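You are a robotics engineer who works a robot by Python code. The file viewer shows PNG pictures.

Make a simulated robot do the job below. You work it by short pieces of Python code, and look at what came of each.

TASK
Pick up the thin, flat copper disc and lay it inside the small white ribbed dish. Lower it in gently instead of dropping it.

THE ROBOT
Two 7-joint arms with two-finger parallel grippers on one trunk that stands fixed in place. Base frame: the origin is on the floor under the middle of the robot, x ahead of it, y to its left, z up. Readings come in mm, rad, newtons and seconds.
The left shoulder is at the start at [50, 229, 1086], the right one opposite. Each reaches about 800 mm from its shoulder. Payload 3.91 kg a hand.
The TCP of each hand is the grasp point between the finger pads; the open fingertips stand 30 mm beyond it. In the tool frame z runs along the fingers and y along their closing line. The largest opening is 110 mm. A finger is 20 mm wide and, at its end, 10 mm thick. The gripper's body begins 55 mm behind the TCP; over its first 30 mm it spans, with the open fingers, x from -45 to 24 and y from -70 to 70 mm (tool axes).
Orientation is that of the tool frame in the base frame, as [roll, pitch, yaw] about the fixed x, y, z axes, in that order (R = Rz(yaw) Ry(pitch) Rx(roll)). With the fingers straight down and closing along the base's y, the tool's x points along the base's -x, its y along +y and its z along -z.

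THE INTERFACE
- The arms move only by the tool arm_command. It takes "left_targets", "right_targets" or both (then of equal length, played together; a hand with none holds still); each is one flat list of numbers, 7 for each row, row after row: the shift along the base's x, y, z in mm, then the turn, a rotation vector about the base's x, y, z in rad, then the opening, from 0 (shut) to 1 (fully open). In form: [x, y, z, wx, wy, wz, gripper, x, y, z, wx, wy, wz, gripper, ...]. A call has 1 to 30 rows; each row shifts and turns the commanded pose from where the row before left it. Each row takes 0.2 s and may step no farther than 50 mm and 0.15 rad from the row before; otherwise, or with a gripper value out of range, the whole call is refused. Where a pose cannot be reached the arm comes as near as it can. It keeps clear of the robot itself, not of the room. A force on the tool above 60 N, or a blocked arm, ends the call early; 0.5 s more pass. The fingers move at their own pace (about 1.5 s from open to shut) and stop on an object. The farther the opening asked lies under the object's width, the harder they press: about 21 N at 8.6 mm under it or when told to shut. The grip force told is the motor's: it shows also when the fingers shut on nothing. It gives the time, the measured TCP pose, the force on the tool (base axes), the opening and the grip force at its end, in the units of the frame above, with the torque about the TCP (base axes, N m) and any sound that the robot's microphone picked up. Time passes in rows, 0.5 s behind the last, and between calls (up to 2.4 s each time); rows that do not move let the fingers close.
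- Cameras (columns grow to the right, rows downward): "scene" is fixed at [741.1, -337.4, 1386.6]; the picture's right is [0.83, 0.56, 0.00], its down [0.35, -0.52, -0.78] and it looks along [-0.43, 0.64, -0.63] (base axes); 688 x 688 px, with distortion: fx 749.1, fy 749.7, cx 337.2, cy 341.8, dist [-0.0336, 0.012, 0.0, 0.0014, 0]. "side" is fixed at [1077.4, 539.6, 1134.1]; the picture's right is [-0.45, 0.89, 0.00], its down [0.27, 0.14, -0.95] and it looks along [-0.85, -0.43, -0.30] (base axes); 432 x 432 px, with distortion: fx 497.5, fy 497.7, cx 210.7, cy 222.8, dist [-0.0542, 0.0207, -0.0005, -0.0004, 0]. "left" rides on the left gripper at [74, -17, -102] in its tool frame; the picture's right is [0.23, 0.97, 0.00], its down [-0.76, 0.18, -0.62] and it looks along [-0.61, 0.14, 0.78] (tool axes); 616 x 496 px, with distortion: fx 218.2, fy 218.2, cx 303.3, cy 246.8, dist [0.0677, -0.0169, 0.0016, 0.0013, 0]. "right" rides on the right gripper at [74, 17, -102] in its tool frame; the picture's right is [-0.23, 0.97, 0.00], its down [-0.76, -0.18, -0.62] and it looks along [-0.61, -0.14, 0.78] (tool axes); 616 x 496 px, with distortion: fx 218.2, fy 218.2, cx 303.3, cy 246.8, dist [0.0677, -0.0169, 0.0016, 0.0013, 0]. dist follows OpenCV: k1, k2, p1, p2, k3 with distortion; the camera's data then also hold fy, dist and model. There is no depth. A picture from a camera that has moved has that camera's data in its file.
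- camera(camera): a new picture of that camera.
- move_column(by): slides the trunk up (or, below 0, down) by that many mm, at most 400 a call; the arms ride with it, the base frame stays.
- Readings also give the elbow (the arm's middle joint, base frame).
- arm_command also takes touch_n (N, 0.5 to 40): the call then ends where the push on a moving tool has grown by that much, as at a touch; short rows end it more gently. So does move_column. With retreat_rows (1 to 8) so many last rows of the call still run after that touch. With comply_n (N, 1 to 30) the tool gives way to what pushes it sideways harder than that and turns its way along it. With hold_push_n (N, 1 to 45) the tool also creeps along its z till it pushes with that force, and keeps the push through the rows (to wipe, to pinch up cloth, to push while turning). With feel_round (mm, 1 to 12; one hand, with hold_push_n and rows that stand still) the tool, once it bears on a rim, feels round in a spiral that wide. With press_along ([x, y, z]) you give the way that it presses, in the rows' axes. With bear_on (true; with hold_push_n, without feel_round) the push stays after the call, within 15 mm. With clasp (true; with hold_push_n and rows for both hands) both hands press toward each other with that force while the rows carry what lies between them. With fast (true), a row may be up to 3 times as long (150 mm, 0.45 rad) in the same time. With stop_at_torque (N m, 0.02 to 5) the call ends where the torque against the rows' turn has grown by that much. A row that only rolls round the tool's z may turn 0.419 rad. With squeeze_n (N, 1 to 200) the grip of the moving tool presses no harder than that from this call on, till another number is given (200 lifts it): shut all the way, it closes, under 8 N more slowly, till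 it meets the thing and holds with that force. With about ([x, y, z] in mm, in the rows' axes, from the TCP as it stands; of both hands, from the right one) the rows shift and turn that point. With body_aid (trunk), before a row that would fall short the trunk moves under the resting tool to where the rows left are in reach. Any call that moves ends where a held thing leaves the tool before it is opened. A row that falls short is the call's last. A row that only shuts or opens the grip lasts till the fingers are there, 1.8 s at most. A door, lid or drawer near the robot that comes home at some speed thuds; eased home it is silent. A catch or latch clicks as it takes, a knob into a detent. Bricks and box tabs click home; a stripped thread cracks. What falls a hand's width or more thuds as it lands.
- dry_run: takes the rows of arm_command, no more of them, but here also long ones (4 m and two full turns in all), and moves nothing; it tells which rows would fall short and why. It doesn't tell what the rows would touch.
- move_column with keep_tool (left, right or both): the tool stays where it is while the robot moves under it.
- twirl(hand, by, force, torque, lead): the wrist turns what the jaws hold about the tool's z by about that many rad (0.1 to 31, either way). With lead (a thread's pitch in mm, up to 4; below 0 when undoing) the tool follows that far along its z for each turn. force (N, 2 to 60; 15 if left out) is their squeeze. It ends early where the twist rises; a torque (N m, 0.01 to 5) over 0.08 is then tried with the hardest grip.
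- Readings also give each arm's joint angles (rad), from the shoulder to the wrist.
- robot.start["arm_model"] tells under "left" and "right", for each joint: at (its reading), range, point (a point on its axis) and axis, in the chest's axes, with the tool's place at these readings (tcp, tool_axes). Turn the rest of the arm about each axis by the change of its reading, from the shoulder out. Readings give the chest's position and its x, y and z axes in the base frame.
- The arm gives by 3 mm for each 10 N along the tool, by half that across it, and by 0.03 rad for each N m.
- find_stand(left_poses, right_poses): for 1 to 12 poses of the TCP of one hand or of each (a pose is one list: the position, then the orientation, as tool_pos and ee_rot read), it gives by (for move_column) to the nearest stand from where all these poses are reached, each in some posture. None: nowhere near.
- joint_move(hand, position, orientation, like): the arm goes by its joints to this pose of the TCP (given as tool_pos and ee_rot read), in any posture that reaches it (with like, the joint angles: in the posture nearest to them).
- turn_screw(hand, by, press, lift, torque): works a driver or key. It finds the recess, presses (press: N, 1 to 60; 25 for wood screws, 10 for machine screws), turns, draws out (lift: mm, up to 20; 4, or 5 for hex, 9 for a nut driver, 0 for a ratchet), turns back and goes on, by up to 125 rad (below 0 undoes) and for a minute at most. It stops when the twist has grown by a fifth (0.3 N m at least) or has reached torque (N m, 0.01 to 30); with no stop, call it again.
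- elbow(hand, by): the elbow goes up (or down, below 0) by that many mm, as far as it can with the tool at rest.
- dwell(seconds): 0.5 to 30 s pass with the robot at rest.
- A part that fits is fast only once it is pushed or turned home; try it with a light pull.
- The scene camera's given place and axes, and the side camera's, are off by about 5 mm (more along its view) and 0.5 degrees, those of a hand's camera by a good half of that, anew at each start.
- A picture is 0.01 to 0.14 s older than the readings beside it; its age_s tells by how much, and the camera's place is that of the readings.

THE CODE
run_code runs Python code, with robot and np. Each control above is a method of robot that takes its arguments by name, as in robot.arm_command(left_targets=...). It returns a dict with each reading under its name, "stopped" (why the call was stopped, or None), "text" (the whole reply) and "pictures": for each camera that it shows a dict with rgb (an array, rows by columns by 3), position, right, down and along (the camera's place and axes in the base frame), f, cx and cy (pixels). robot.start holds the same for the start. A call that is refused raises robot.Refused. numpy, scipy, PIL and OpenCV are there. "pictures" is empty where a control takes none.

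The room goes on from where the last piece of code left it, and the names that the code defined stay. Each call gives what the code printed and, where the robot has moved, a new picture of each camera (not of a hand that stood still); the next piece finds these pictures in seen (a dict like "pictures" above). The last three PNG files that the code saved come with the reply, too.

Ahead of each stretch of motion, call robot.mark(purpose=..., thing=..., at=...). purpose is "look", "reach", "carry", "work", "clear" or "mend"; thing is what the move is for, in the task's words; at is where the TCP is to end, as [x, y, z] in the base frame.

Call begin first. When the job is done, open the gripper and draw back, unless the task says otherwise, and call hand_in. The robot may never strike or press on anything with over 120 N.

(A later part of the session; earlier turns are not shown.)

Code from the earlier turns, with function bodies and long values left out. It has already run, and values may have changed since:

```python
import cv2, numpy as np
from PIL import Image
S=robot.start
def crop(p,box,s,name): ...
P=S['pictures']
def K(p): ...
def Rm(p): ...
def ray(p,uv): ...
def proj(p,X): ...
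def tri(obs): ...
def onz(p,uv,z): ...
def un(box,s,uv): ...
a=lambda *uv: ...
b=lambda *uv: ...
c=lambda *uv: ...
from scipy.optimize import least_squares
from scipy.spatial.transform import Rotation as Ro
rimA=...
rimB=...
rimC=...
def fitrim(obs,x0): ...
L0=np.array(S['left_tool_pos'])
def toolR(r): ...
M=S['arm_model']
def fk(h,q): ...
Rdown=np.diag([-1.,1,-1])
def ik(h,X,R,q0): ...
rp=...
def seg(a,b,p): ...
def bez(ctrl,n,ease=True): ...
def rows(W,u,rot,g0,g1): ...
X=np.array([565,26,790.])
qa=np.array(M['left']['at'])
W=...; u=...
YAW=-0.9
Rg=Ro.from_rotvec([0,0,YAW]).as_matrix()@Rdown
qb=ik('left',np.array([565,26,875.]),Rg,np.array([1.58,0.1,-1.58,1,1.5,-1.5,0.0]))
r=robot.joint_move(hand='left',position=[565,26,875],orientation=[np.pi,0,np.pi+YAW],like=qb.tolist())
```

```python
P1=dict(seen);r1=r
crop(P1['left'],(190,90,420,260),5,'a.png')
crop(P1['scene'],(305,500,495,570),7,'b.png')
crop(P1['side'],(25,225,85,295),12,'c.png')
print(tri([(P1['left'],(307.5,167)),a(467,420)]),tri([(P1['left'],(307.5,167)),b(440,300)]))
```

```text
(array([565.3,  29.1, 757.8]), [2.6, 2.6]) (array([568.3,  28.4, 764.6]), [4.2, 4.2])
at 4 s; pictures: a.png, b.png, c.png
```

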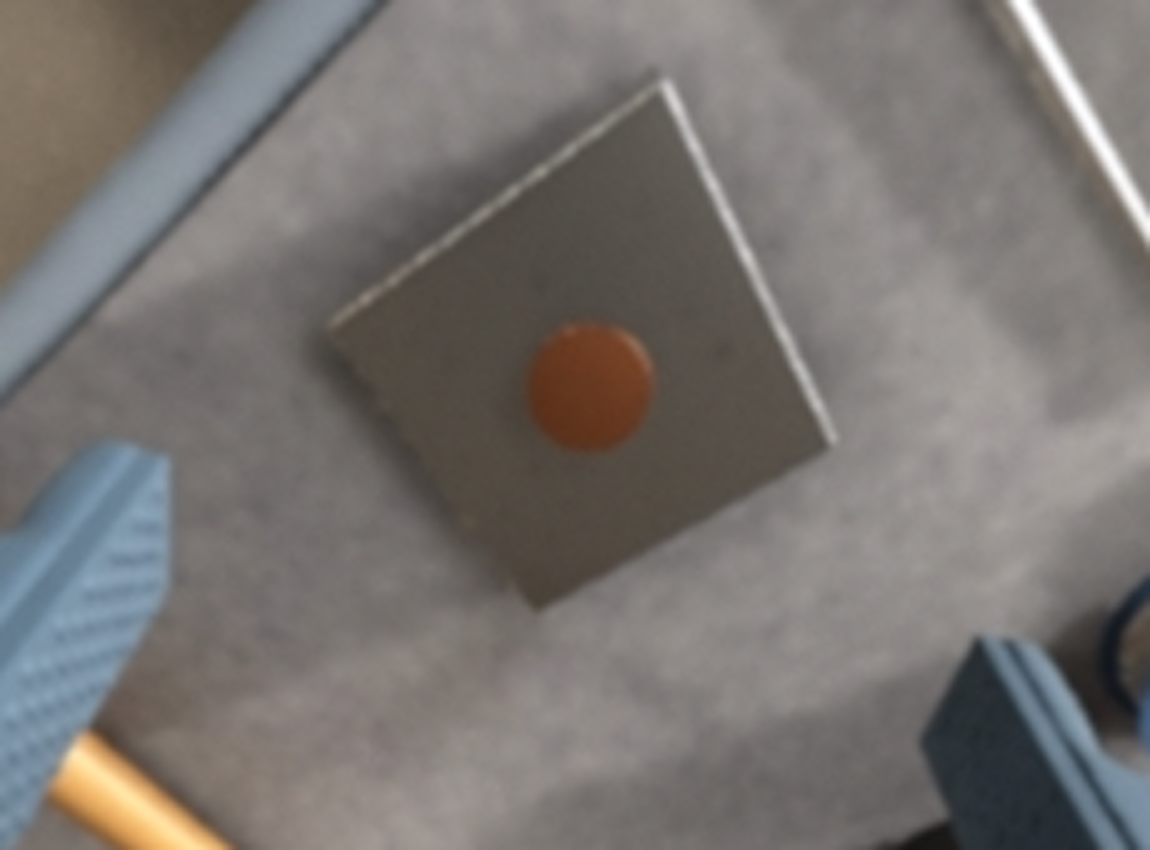

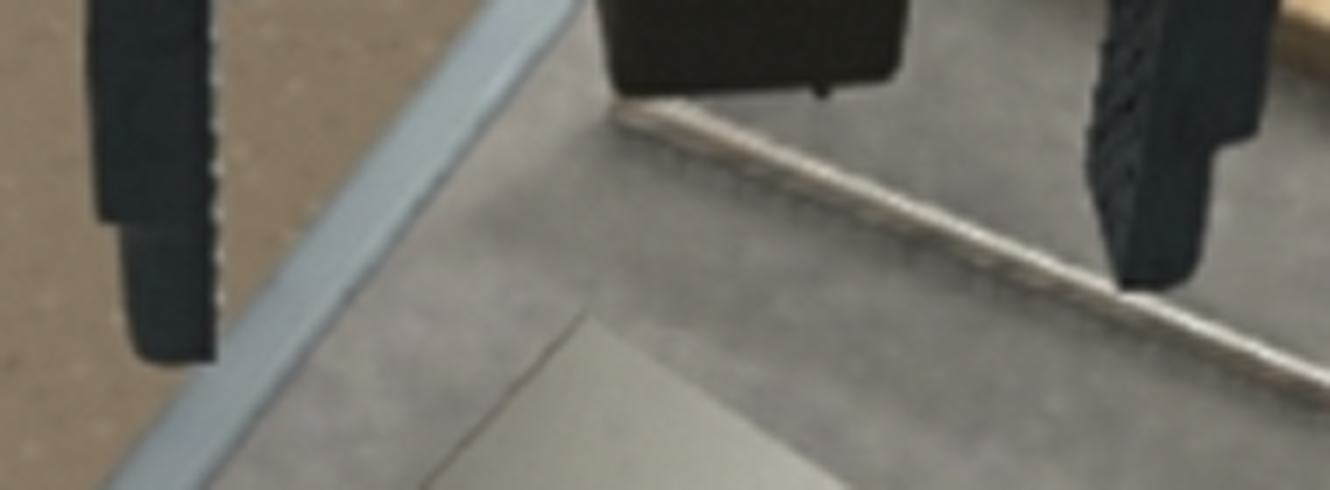

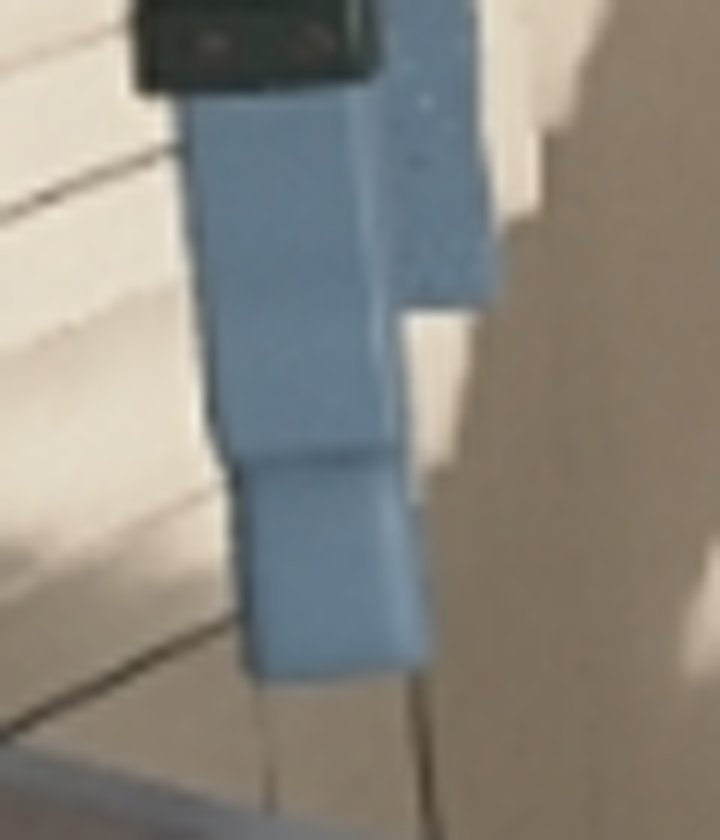

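```python
def adj(p,e):
    q=dict(p);R=Rm(p);q['position']=p['position']+R.T@e[:3]
    R2=Ro.from_rotvec(e[3:]).as_matrix()@R;q['right'],q['down'],q['along']=R2;return q
def tp(r,h,v): return np.array(r[h+'_tool_pos'])+toolR(r[h+'_ee_rot'])@np.array(v,float)
l1=lambda *uv:(P1['left'],un((190,90),5,uv))
l0=lambda *uv:(P['left'],un((40,160),3.5,uv))
known=[('left',*l1(170,457),tp(r1,'left',[10,-55,30])),('left',*l1(170,590),tp(r1,'left',[-10,-55,30])),
('left',*l1(978,636),tp(r1,'left',[10,55,30])),('left',*l1(920,741),tp(r1,'left',[-10,55,30])),
('scene',P['scene'],un((305,500),7,(218,362)),tp(r1,'left',[-10,-55,30])),('scene',P['scene'],un((305,500),7,(1118,293)),tp(r1,'left',[-10,55,30])),('scene',P['scene'],un((305,500),7,(1086,175)),tp(r1,'left',[10,55,30])),
('scene',P['scene'],un((60,80),3,(506,585)),tp(S,'right',[-10,55,30])),('scene',P['scene'],un((60,80),3,(456,565)),tp(S,'right',[10,55,30])),('scene',P['scene'],un((60,80),3,(226,786)),tp(S,'right',[-10,-55,30])),
('scene',P['scene'],un((60,80),3,(954,200)),tp(S,'left',[-10,55,30])),('scene',P['scene'],un((60,80),3,(917,189)),tp(S,'left',[10,55,30])),('scene',P['scene'],un((60,80),3,(810,299)),tp(S,'left',[-10,-55,30])),
('side',P['side'],un((25,225),12,(340,675)),tp(r1,'left',[0,63,30])),('side',P['side'],un((25,225),12,(503,303)),tp(r1,'left',[10,-55,30])),
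('side',P['side'],un((75,60),4,(980,419)),tp(S,'left',[-5,-60,30])),('side',P['side'],un((75,60),4,(1284,446)),tp(S,'left',[-5,60,30])),('side',P['side'],un((75,60),4,(92,266)),tp(S,'right',[-3,-60,30])),('side',P['side'],un((75,60),4,(318,282)),tp(S,'right',[-3,60,30])),
('right',P['right'],(390.5,180),tp(S,'right',[10,55,30])),('right',P['right'],(390,208),tp(S,'right',[-10,55,30]))]
unk=[[('scene',*a(467,419)),('side',*b(440,299)),('right',*c(420,458)),('left',*l1(591,387)),('left',*l0(167,306))],
[('scene',*a(411,102)),('side',*b(785,277)),('right',*c(619,260)),('left',*l1(667,78)),('left',*l0(231,274))],
[('scene',*a(850,397)),('side',*b(420,478)),('right',*c(614,589)),('left',*l1(838,442))],
[('scene',*a(528,781)),('side',*b(91,352)),('right',*c(234,628)),('left',*l1(537,612)),('left',*l0(106,335))],
[('scene',*a(81,462)),('side',*b(461,160)),('right',*c(197,303)),('left',*l1(324,327)),('left',*l0(68,241))]]
cams=['scene','side','left','right']
def F(x):
    E={k:x[6*i:6*i+6] for i,k in enumerate(cams)};X=x[24:39].reshape(5,3);D=x[39:]
    res=[]
    for k in cams:
        s=1 if k in('scene','side') else .6
        res+=list(E[k]/(s*np.array([4,4,7,.007,.007,.007])))
    for k,p,uv,W in known: res+=list((proj(adj(p,E[k]),W)[0]-uv)/.8)
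    for i,o in enumerate(unk):
        for k,p,uv in o: res+=list((proj(adj(p,E[k]),X[i])[0]-uv)/.5)
    for k,uvs in (('scene',rimA),('side',rimB),('right',rimC)):
        for uv in uvs:
            Y=onz(adj(P[k],E[k]),uv,D[2]);res.append((np.hypot(*(Y[:2]-D[:2]))-D[3])/1.5)
    return np.array(res)
x0=np.r_[np.zeros(24),565,25,762,532,65,761,605,58,760,598,-15,760,524,-8,760,527,412,788,43]
s=least_squares(F,x0,x_scale='jac');print(np.std(s.fun),np.abs(s.fun).max())
np.set_printoptions(suppress=True)
print(s.x[:24].reshape(4,6).round(4));print(s.x[24:39].reshape(5,3).round(1),s.x[39:].round(1))
print(np.sqrt(np.diag(np.linalg.inv(s.jac.T@s.jac)))[24:].round(1))
E={k:s.x[6*i:6*i+6] for i,k in enumerate(cams)}
SC=adj(P['scene'],E['scene']);SD=adj(P['side'],E['side'])
print('table',tri([(SC,a(843,468)[1]),(SD,b(428,590)[1])]),tri([(SC,a(522,860)[1]),(SD,b(102,447)[1])]))
LC=adj(P1['left'],E['left'])
print([onz(LC,l1(*u)[1],s.x[26]).round(1) for u in [(528,387),(655,387),(591,322),(591,453)]])
```

```text
0.6501523150918849 2.1354298633852977
[[ 1.2204 -1.6624  3.0377 -0.0006 -0.0026 -0.003 ]
 [ 3.1272  2.7112  3.4138  0.0015 -0.0052 -0.0013]
 [-2.5266 -0.9359 -2.812   0.0019 -0.0002  0.0053]
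 [-1.1169 -3.6547  1.8344  0.0084 -0.0055  0.0008]]
[[564.   29.8 760.5]
 [531.6  69.9 759.8]
 [604.8  62.5 758.8]
 [596.8 -10.6 758.8]
 [524.1  -3.5 759.3]] [527.3 417.  785.8  42.9]
[0.4 0.4 0.7 0.4 0.4 0.7 0.5 0.4 0.7 0.4 0.4 0.7 0.4 0.4 0.7 0.8 0.8 0.7
 0.2]
table (array([605.9,  62.9, 741.5]), [0.2, 0.2]) (array([597.4, -11.2, 741.2]), [0.2, 0.2])
[array([556.3,  20.2, 760.5]), array([571.7,  39.9, 760.5]), array([554.3,  37.2, 760.5]), array([574.5,  22. , 760.5])]
at 4 s; pictures: none, as the robot has not moved
```

```python
DISC=np.array([564.0,29.8,760.5]);DISH=np.array([527.3,417.0])
T=np.array(r1['left_tool_pos'])
W,u=bez([T,[564,29.8,796]],7)
rw=rows(W,u,[0,0,0],1,0.36); rw[:,6]=[.85,.7,.55,.42,.36,.36,.36]
d=robot.dry_run(left_targets=rw.ravel().tolist()+[0,0,-10,0,0,0,.36])['text'];print(d)
if d.startswith('every'):
    robot.mark(purpose='reach',thing='copper disc',at=[564,29.8,789])
    r=robot.arm_command(left_targets=rw.ravel().tolist());print(r['text'])
```

```text
every row is in reach
time_s: 6.0
left_tool_pos: [563.5, 30.2, 794.5]
left_ee_rot: [3.138, -0.003, 2.246]
left_ft_force: [-0.5, 0.5, -0.8]
left_torque: [0.02, -0.03, -0.01]
left_gripper_width: 39.4
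left_finger_force: 0.1
left_joint angles: [1.381, 0.101, -1.578, 0.946, 1.431, -1.443, -0.04]
left_elbow: [355.2, 239.5, 1028.6]
right_tool_pos: [351.2, 8.3, 1052.5]
right_ee_rot: [3.141, -0.001, -3.14]
right_ft_force: [-0.7, -0.4, 0.3]
right_torque: [0.02, -0.01, -0.01]
right_gripper_width: 110.1
right_finger_force: 0.0
right_joint angles: [1.943, 0.257, -1.459, 1.782, -1.173, 1.688, -1.573]
right_elbow: [332.7, -286.8, 1200.2]
left joints allow a turn about the tool's z of: [2.967, -2.967]
trunk travel left (down, up): [-306.0, 197.0]
chest position: [0.7, 0.8, 1086.8]
chest axes: [[1.0, 0.0, 0.0001], [0.0, 1.0, 0.0], [-0.0001, 0.0, 1.0]]
at 6 s; pictures: scene, left, side
```

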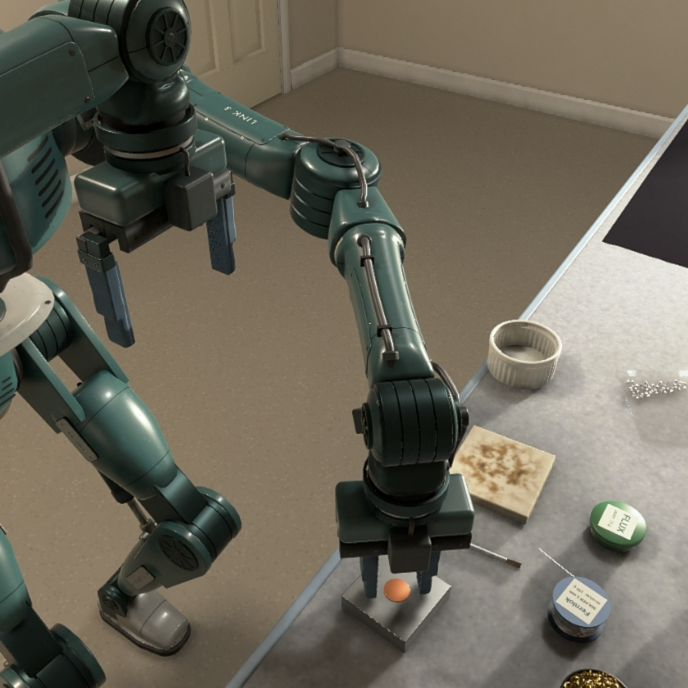

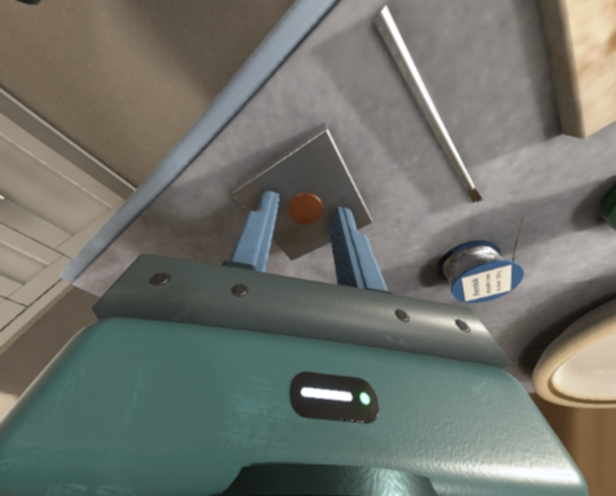

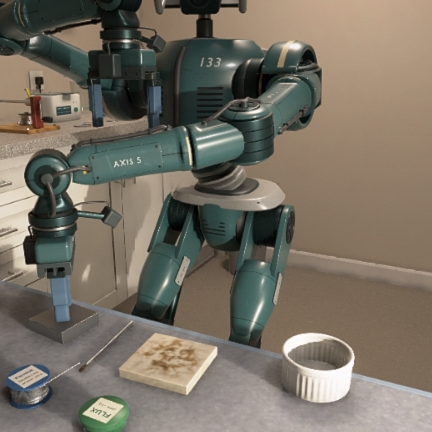

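```python
P2=dict(seen);r2=r
def look(Pn):
    crop(Pn['left'],(255,170,365,250),9,'a.png')
    crop(Pn['scene'],(345,545,455,625),9,'b.png')
    crop(Pn['side'],(20,280,110,350),10,'c.png')
look(P2)
def discpx(p,box=(270,175,345,245)):
    im=p['rgb'][box[1]:box[3],box[0]:box[2]].astype(float)
    m=(im[...,0]>1.45*im[...,1])&(im[...,0]>1.7*im[...,2])
    ys,xs=np.nonzero(m);return (xs.mean()+box[0],ys.mean()+box[1]),len(xs)
uv,n=discpx(P2['left']);print(uv,n)
X,e=tri([(adj(P2['left'],E['left']),uv),(SC,a(467,419)[1])]);print(X,e)
print(toolR(r2['left_ee_rot']).T@(X-r2['left_tool_pos']))
```

```text
(np.float64(304.823600973236), np.float64(208.62895377128953)) 822
[563.1  29.8 759.6] [0.9, 0.9]
[-0.1669089  -0.68763287 34.89741111]
at 6 s; pictures: a.png, b.png, c.png
```

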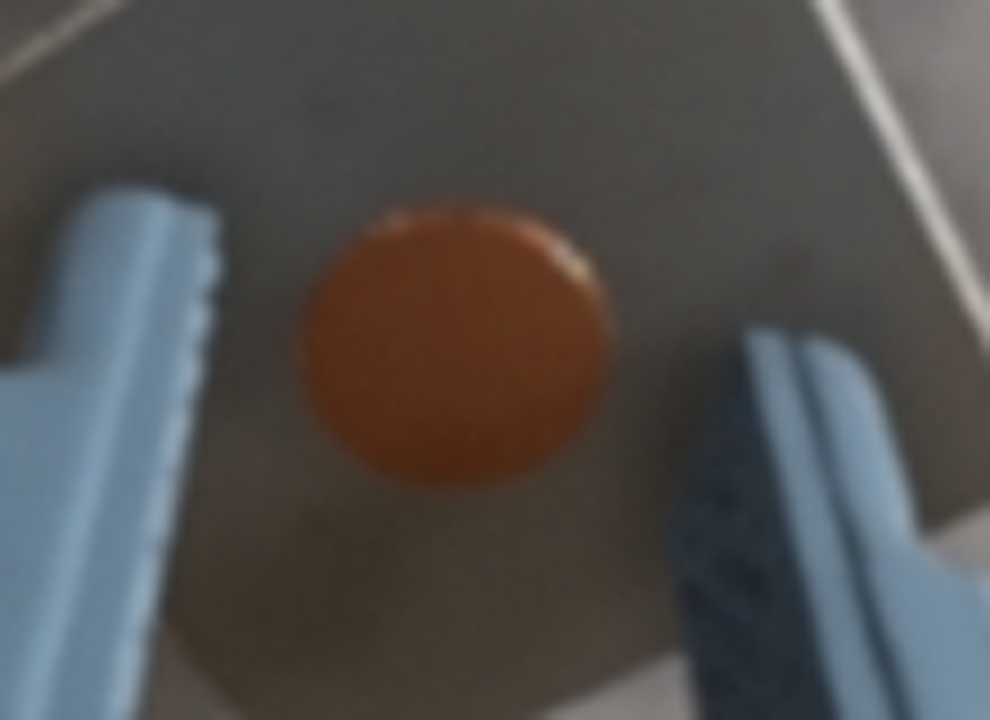

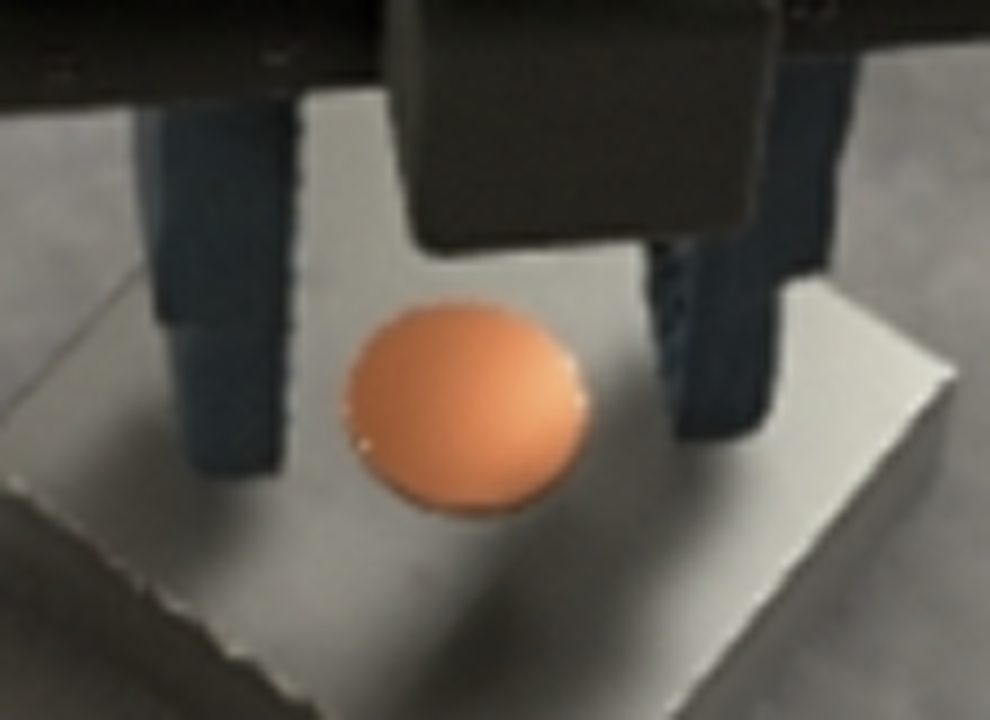

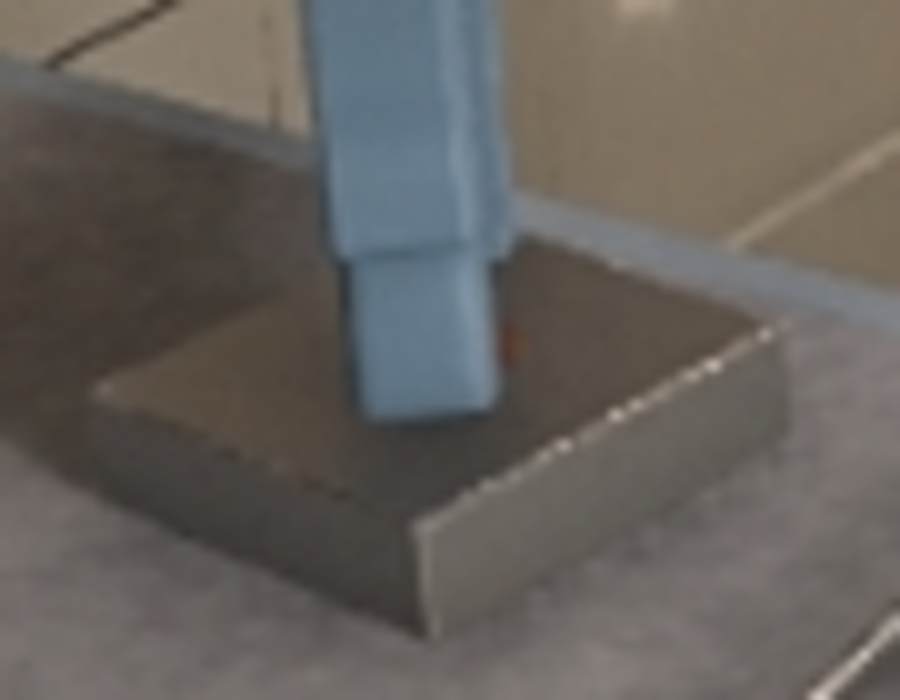

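```python
rv=Ro.from_matrix(Rg@toolR(r2['left_ee_rot']).T).as_rotvec();rv[2]=0;print(rv)
rw=[[-.1,-.13,-1,*(rv/3),.36]]*3+[[0,0,-.7,0,0,0,.36]]*9
r=robot.arm_command(left_targets=np.ravel(rw).tolist(),touch_n=2.5);print(r['text'])
```

```text
[-0.00458529  0.00093929  0.        ]
time_s: 8.7
left_tool_pos: [563.4, 30.4, 790.0]
left_ee_rot: [-3.139, 0.003, 2.239]
left_ft_force: [0.1, 0.3, -0.7]
left_torque: [0.01, -0.01, 0.0]
left_gripper_width: 38.9
left_finger_force: 0.1
left_joint angles: [1.37, 0.103, -1.576, 0.944, 1.426, -1.431, -0.051]
left_elbow: [351.3, 240.1, 1024.8]
right_tool_pos: [351.2, 8.3, 1052.4]
right_ee_rot: [3.141, -0.001, -3.14]
right_ft_force: [0.1, -0.4, -0.3]
right_torque: [0.01, -0.04, 0.01]
right_gripper_width: 110.1
right_finger_force: 0.1
right_joint angles: [1.943, 0.257, -1.459, 1.78, -1.173, 1.688, -1.573]
right_elbow: [332.7, -286.8, 1200.2]
left joints allow a turn about the tool's z of: [2.967, -2.967]
trunk travel left (down, up): [-306.0, 197.0]
chest position: [0.8, 0.8, 1086.8]
chest axes: [[1.0, 0.0, 0.0001], [0.0, 1.0, 0.0], [-0.0001, 0.0, 1.0]]
stopped in row 11 (left hand): the force on the tool changed by as much as was asked; the commanded pose now lies on the row's line, as far along as the tool got
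at 9 s; pictures: scene, left, side
```

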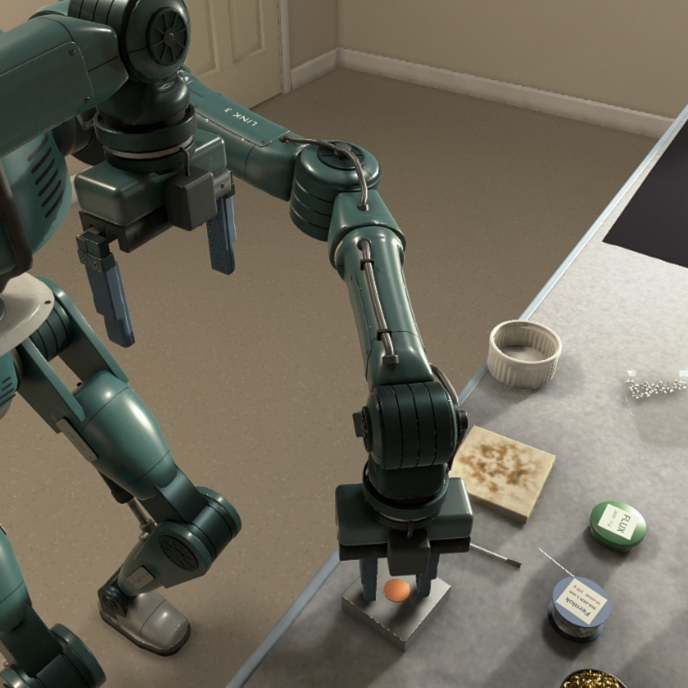

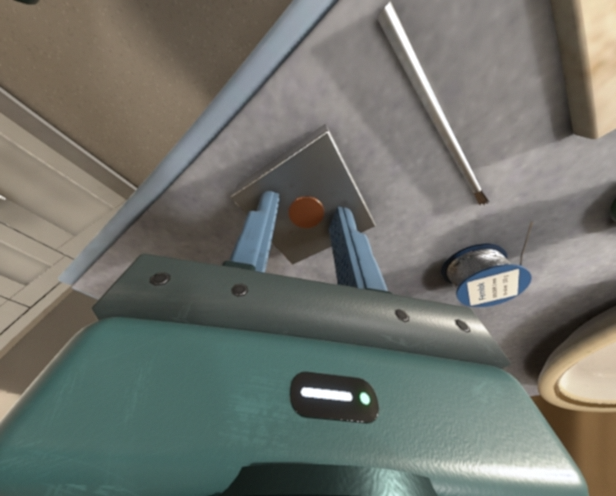

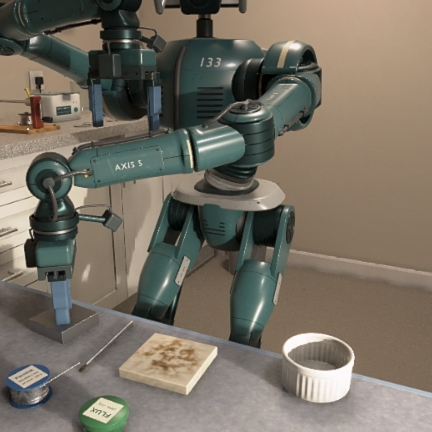

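```python
r=robot.arm_command(left_targets=[0,0,0,0,0,0,.36]*3,hold_push_n=2.5)
print(r['left_tool_pos'],r['left_ft_force'],r['stopped']); print(r['text'][-400:])
r=robot.arm_command(left_targets=[0,0,0,0,0,0,0]*2,squeeze_n=10)
print(r['text'])
look({k:robot.camera(camera=k)['pictures'][k] for k in ('left','scene','side')})
```

```text
[563.4, 30.5, 789.9] [-2.0, 0.9, 4.3] None
ue: [-0.01, 0.01, 0.03]
right_gripper_width: 110.1
right_finger_force: 0.1
right_joint angles: [1.943, 0.257, -1.459, 1.782, -1.173, 1.688, -1.573]
right_elbow: [332.7, -286.8, 1200.2]
left joints allow a turn about the tool's z of: [2.967, -3.142]
trunk travel left (down, up): [-306.0, 197.0]
chest position: [0.4, 0.8, 1086.9]
chest axes: [[1.0, 0.0, 0.0005], [0.0, 1.0, 0.0], [-0.0005, 0.0, 1.0]]
time_s: 11.0
left_tool_pos: [563.0, 30.2, 789.9]
left_ee_rot: [3.141, 0.003, 2.241]
left_ft_force: [-0.2, 0.0, 4.4]
left_mean force: [-0.48, -0.01, 4.24]
left_torque: [0.01, 0.05, 0.02]
left_gripper_width: 24.0
left_finger_force: 11.0
left_joint angles: [1.37, 0.101, -1.576, 0.944, 1.422, -1.433, -0.047]
left_elbow: [351.7, 240.5, 1022.4]
right_tool_pos: [350.9, 8.3, 1052.6]
right_ee_rot: [3.141, -0.001, -3.14]
right_ft_force: [-0.7, -0.5, -0.1]
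right_mean force: [0.05, 0.09, -0.02]
right_torque: [-0.01, -0.02, 0.02]
right_gripper_width: 110.1
right_finger_force: 0.1
right_joint angles: [1.943, 0.257, -1.459, 1.782, -1.173, 1.688, -1.573]
right_elbow: [332.7, -286.8, 1200.2]
left joints allow a turn about the tool's z of: [2.967, -3.142]
trunk travel left (down, up): [-306.0, 197.0]
chest position: [0.5, 0.8, 1086.9]
chest axes: [[1.0, 0.0, 0.0004], [0.0, 1.0, 0.0], [-0.0004, 0.0, 1.0]]
at 11 s; pictures: scene, left, side, a.png, b.png, c.png
```

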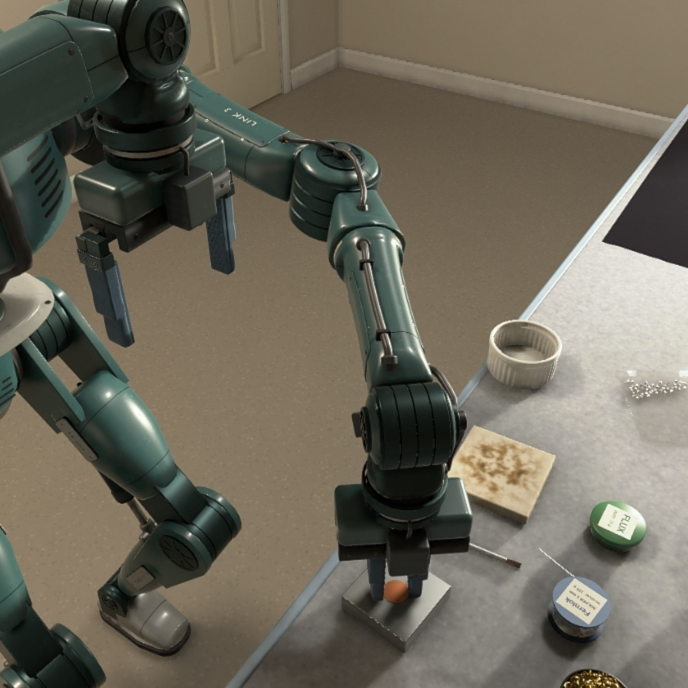

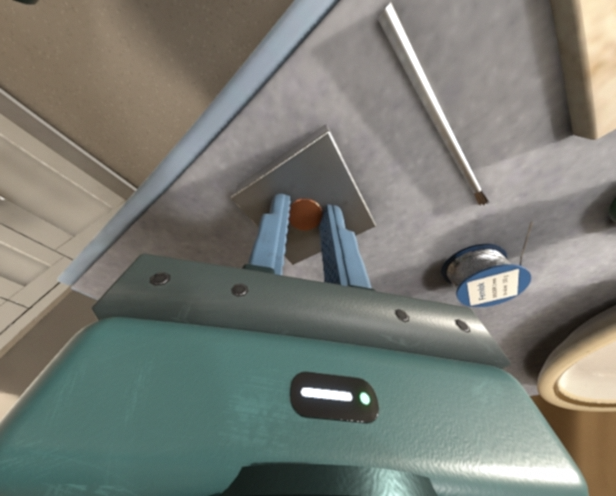

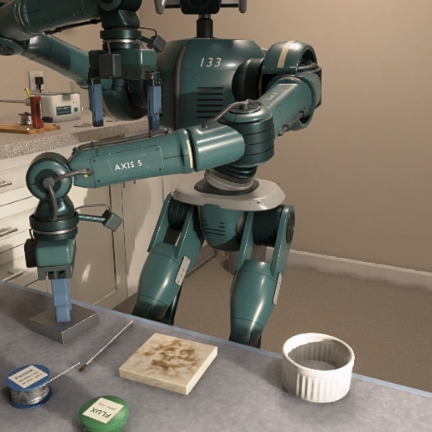

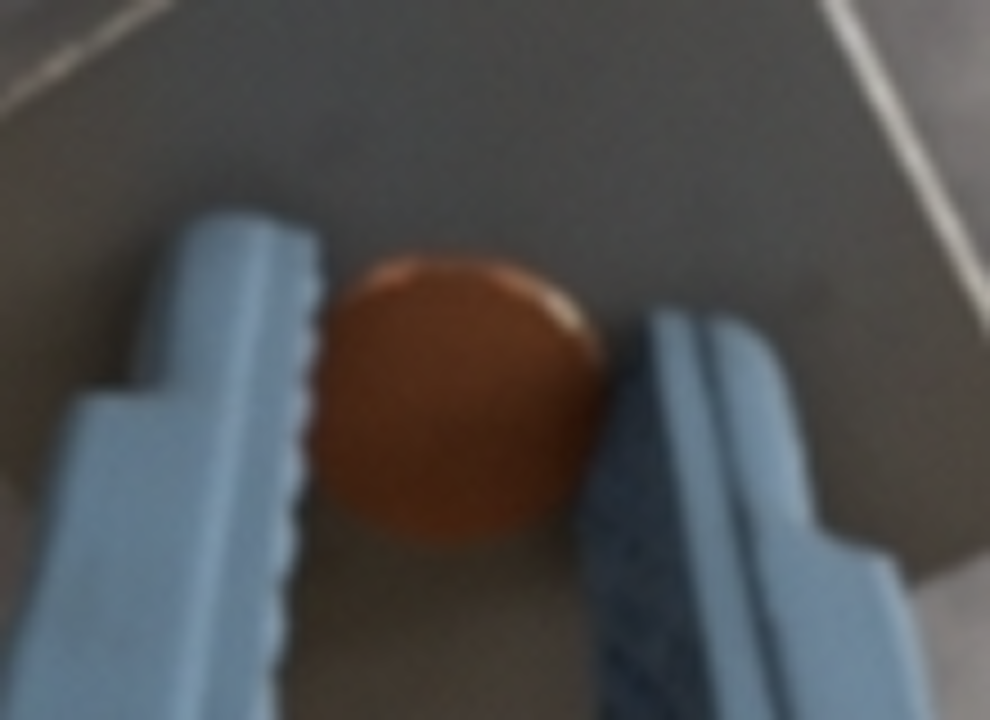

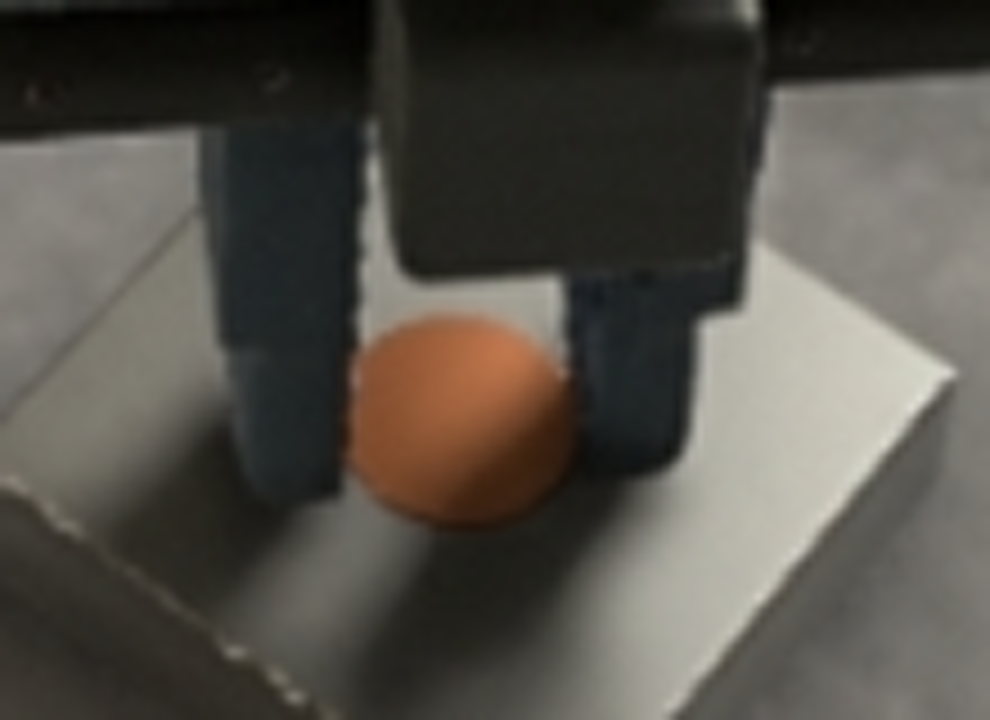

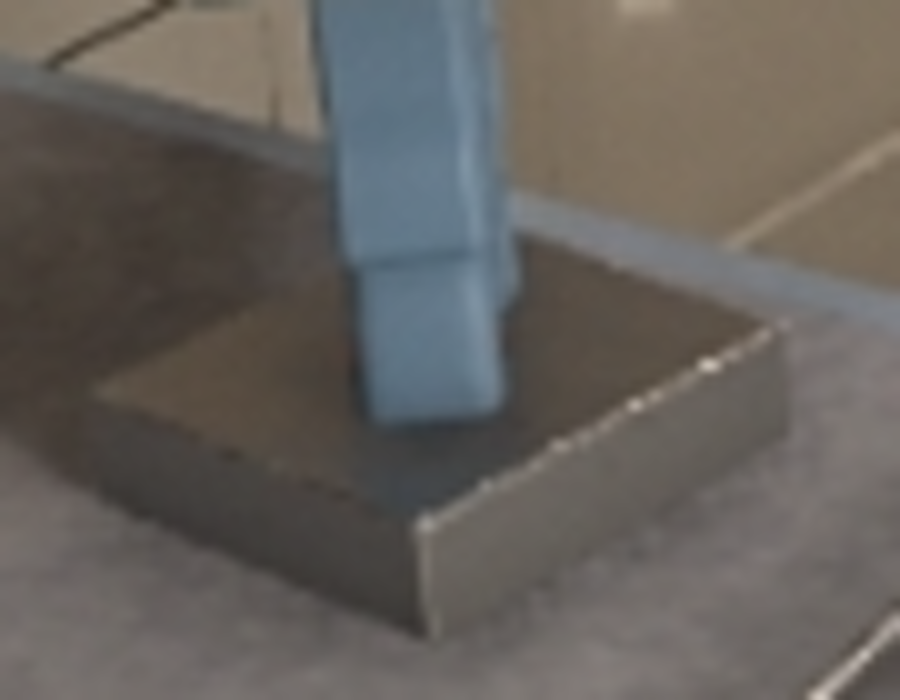

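```python
T=np.array(r['left_tool_pos'])
lift=np.array([[0,0,z,0,0,0,0] for z in (2,4,7)])
T1=T+[0,0,12]
W,u=bez([T1,T1+[0,0,95],[535,330,880],[*DISH,880],[*DISH,836]],18)
rw=np.r_[lift,rows(W,u,[0,0,0],0,0)]
print(W.round())
d=robot.dry_run(left_targets=rw.ravel().tolist()+[0,0,-22,0,0,0,0]*3+[0,0,30,0,0,0,0]*5)['text'];print(d)
if d.startswith('every'):
    robot.mark(purpose='carry',thing='copper disc',at=[*DISH,776])
    r=robot.arm_command(left_targets=rw.ravel().tolist());print(r['text'])
```

```text
[[563.  30. 802.]
 [563.  32. 813.]
 [562.  42. 830.]
 [560.  65. 846.]
 [557.  90. 856.]
 [555. 116. 863.]
 [553. 143. 868.]
 [550. 170. 872.]
 [547. 197. 874.]
 [545. 224. 876.]
 [542. 252. 877.]
 [540. 279. 876.]
 [537. 306. 876.]
 [535. 333. 874.]
 [532. 360. 870.]
 [530. 387. 864.]
 [528. 407. 855.]
 [527. 416. 844.]
 [527. 417. 836.]]
every row is in reach
time_s: 15.7
left_tool_pos: [529.9, 417.6, 835.3]
left_ee_rot: [3.141, 0.005, 2.241]
left_ft_force: [0.3, 0.4, -0.1]
left_torque: [0.04, 0.01, 0.01]
left_gripper_width: 23.9
left_finger_force: 10.4
left_joint angles: [1.401, 0.984, -1.494, 1.25, 1.504, -1.477, -0.635]
left_elbow: [232.7, 474.5, 1055.5]
right_tool_pos: [351.2, 8.4, 1052.5]
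right_ee_rot: [3.141, -0.001, -3.14]
right_ft_force: [-0.3, 0.6, 0.3]
right_torque: [0.0, -0.01, -0.01]
right_gripper_width: 110.1
right_finger_force: 0.1
right_joint angles: [1.946, 0.257, -1.457, 1.778, -1.169, 1.691, -1.574]
right_elbow: [333.4, -289.6, 1197.0]
left joints allow a turn about the tool's z of: [2.269, -3.665]
trunk travel left (down, up): [-306.0, 197.0]
chest position: [-0.3, 0.7, 1084.1]
chest axes: [[1.0, 0.0, 0.0], [0.0, 1.0, 0.0], [0.0, 0.0, 1.0]]
at 16 s; pictures: scene, left, side
```

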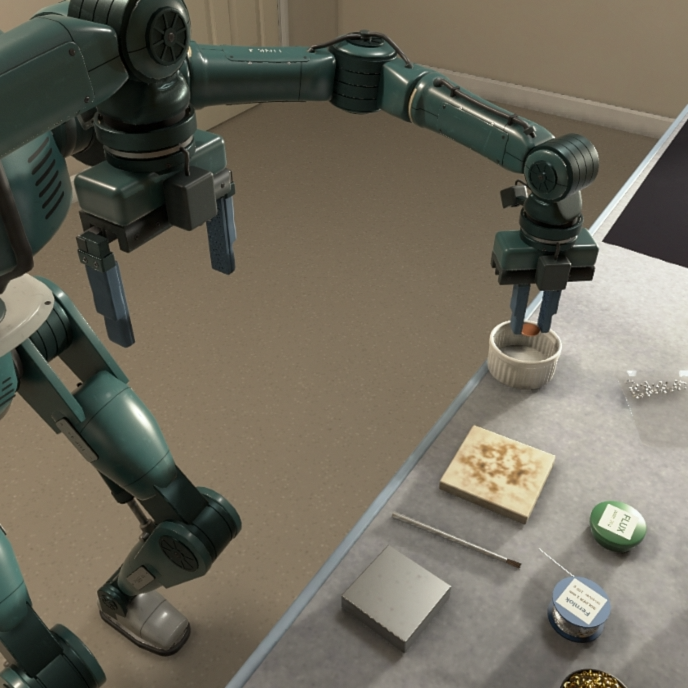

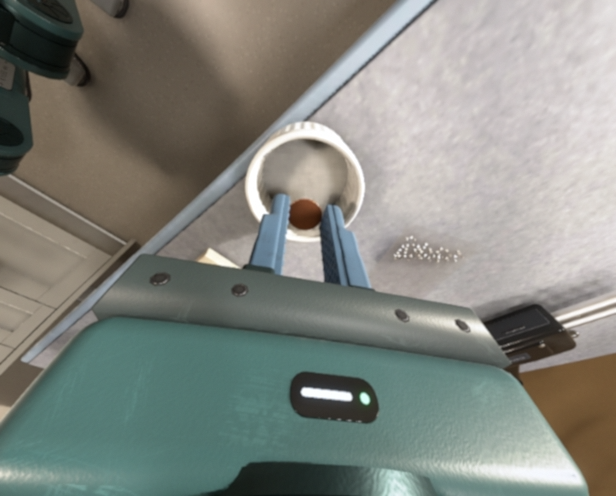

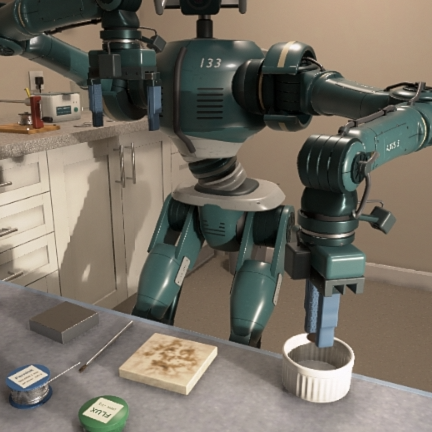

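```python
P3=dict(seen);r3=r
def over(p,box,s,name,circs):
    im=cv2.resize(p['rgb'][box[1]:box[3],box[0]:box[2]],None,fx=s,fy=s,interpolation=cv2.INTER_CUBIC).copy()
    t=np.linspace(0,2*np.pi,48)
    for cx,cy,z,R,col in circs:
        uv=(proj(p,np.c_[cx+R*np.cos(t),cy+R*np.sin(t),z+0*t])-box[:2]+.5)*s-.5
        for q in uv: cv2.circle(im,tuple(int(v) for v in q),2,col,-1)
    Image.fromarray(im).save(name)
C=[(*DISH,785.8,42.9,(255,0,0)),(*DISH,748,36,(0,160,255))]
over(adj(P3['left'],E['left']),(230,105,380,255),6,'a.png',C)
over(SC,(475,305,575,405),9,'b.png',C)
over(SD,(270,320,370,415),9,'c.png',C)
```

```text
at 16 s; pictures: a.png, b.png, c.png
```

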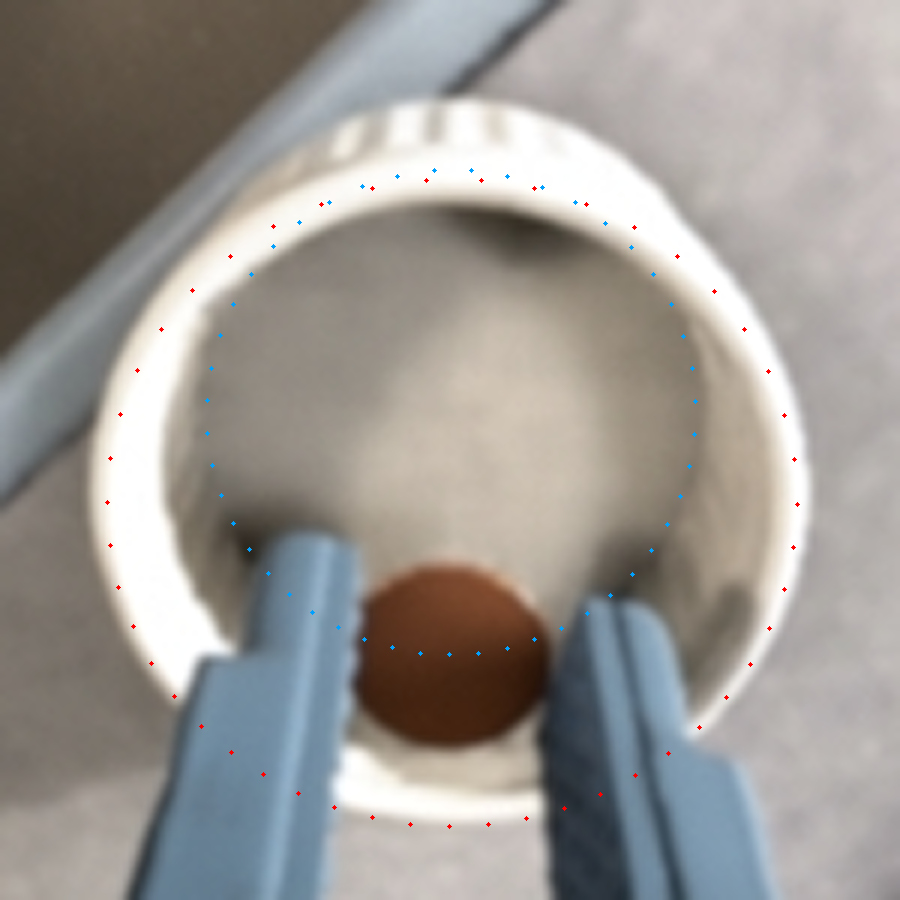

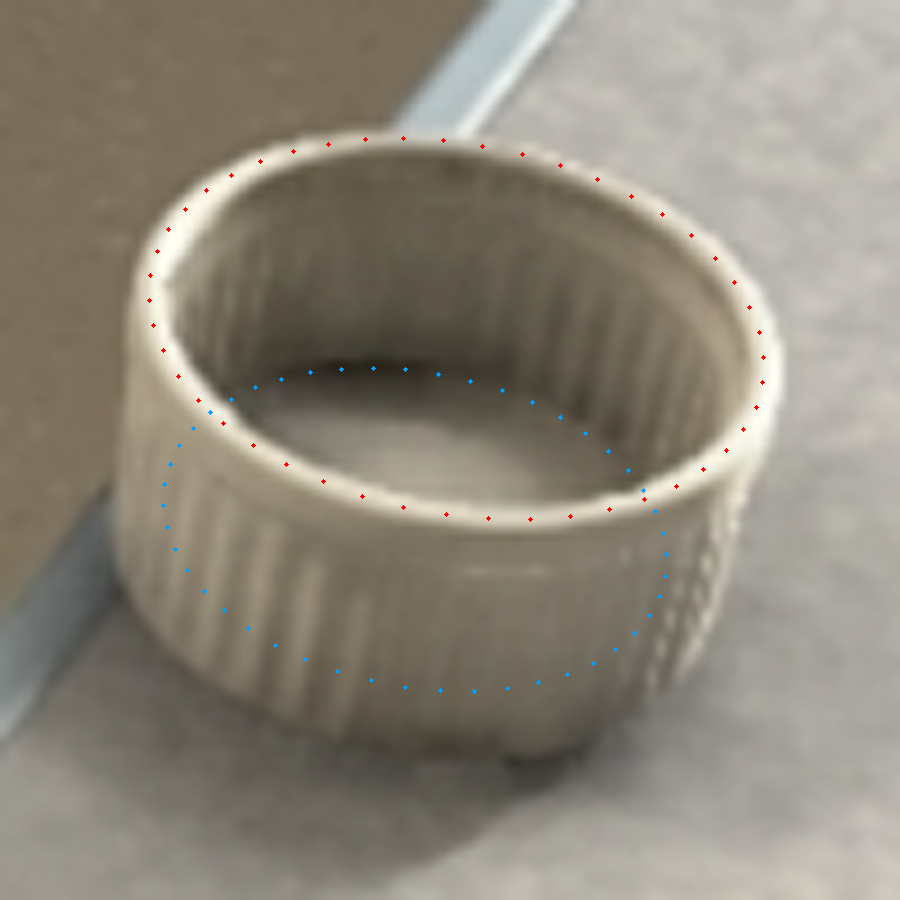

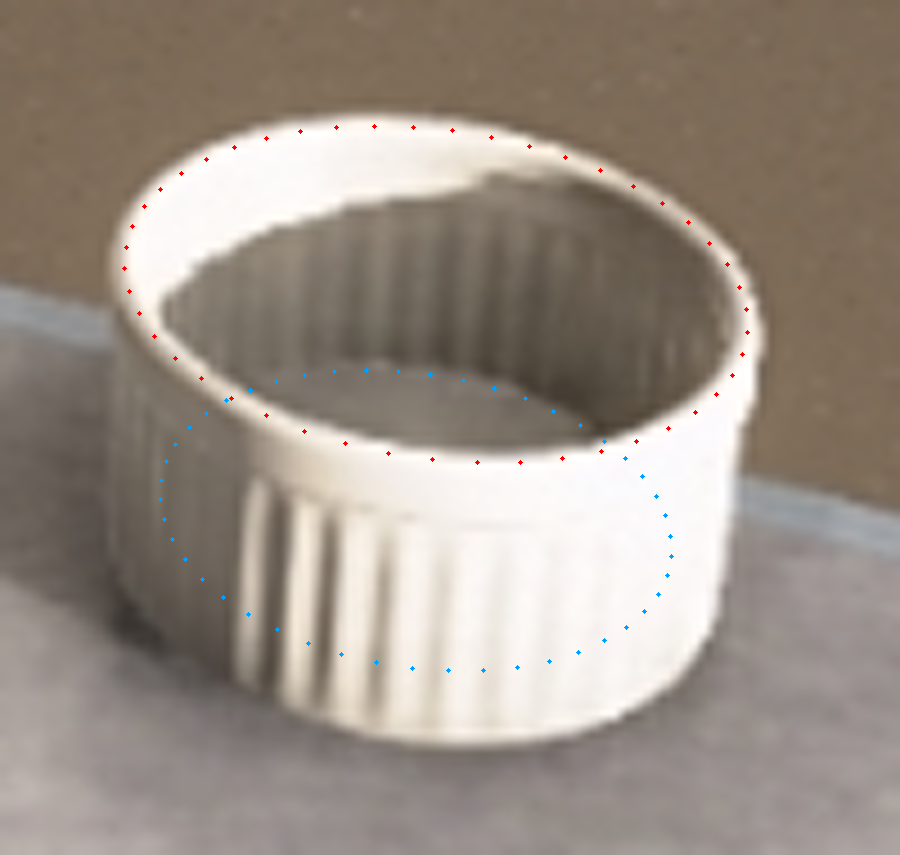

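```python
dz=[5]*9+[3.5,2.5,1.5]+[.8]*16
rw=[[-.35 if i<9 else 0,0,-z,0,0,0,0] for i,z in enumerate(dz)]
robot.mark(purpose='carry',thing='copper disc',at=[527,417.5,778])
r=robot.arm_command(left_targets=np.ravel(rw).tolist(),touch_n=2.0);print(r['text'])
Pn={k:robot.camera(camera=k)['pictures'][k] for k in ('left','scene')}
crop(Pn['left'],(215,140,395,330),5,'a.png');crop(Pn['scene'],(475,305,575,405),9,'b.png')
```

```text
time_s: 20.7
left_tool_pos: [525.0, 416.3, 777.3]
left_ee_rot: [3.141, 0.005, 2.241]
left_ft_force: [0.0, -1.5, 1.0]
left_torque: [0.0, 0.01, -0.02]
left_gripper_width: 23.9
left_finger_force: 10.3
left_joint angles: [1.297, 0.96, -1.524, 1.211, 1.487, -1.347, -0.644]
left_elbow: [234.7, 472.2, 1036.8]
right_tool_pos: [351.2, 8.3, 1052.4]
right_ee_rot: [3.141, -0.001, -3.14]
right_ft_force: [0.4, -0.5, -0.6]
right_torque: [-0.03, 0.01, -0.01]
right_gripper_width: 110.1
right_finger_force: 0.1
right_joint angles: [1.941, 0.257, -1.461, 1.782, -1.175, 1.688, -1.573]
right_elbow: [331.8, -289.2, 1201.0]
left joints allow a turn about the tool's z of: [2.269, -3.665]
trunk travel left (down, up): [-307.0, 196.0]
chest position: [0.5, 0.6, 1087.1]
chest axes: [[1.0, 0.0, 0.0001], [0.0, 1.0, 0.0001], [-0.0001, -0.0001, 1.0]]
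stopped in row 23 (left hand): the force on the tool changed by as much as was asked; the commanded pose now lies on the row's line, as far along as the tool got
at 21 s; pictures: scene, left, side, a.png, b.png
```

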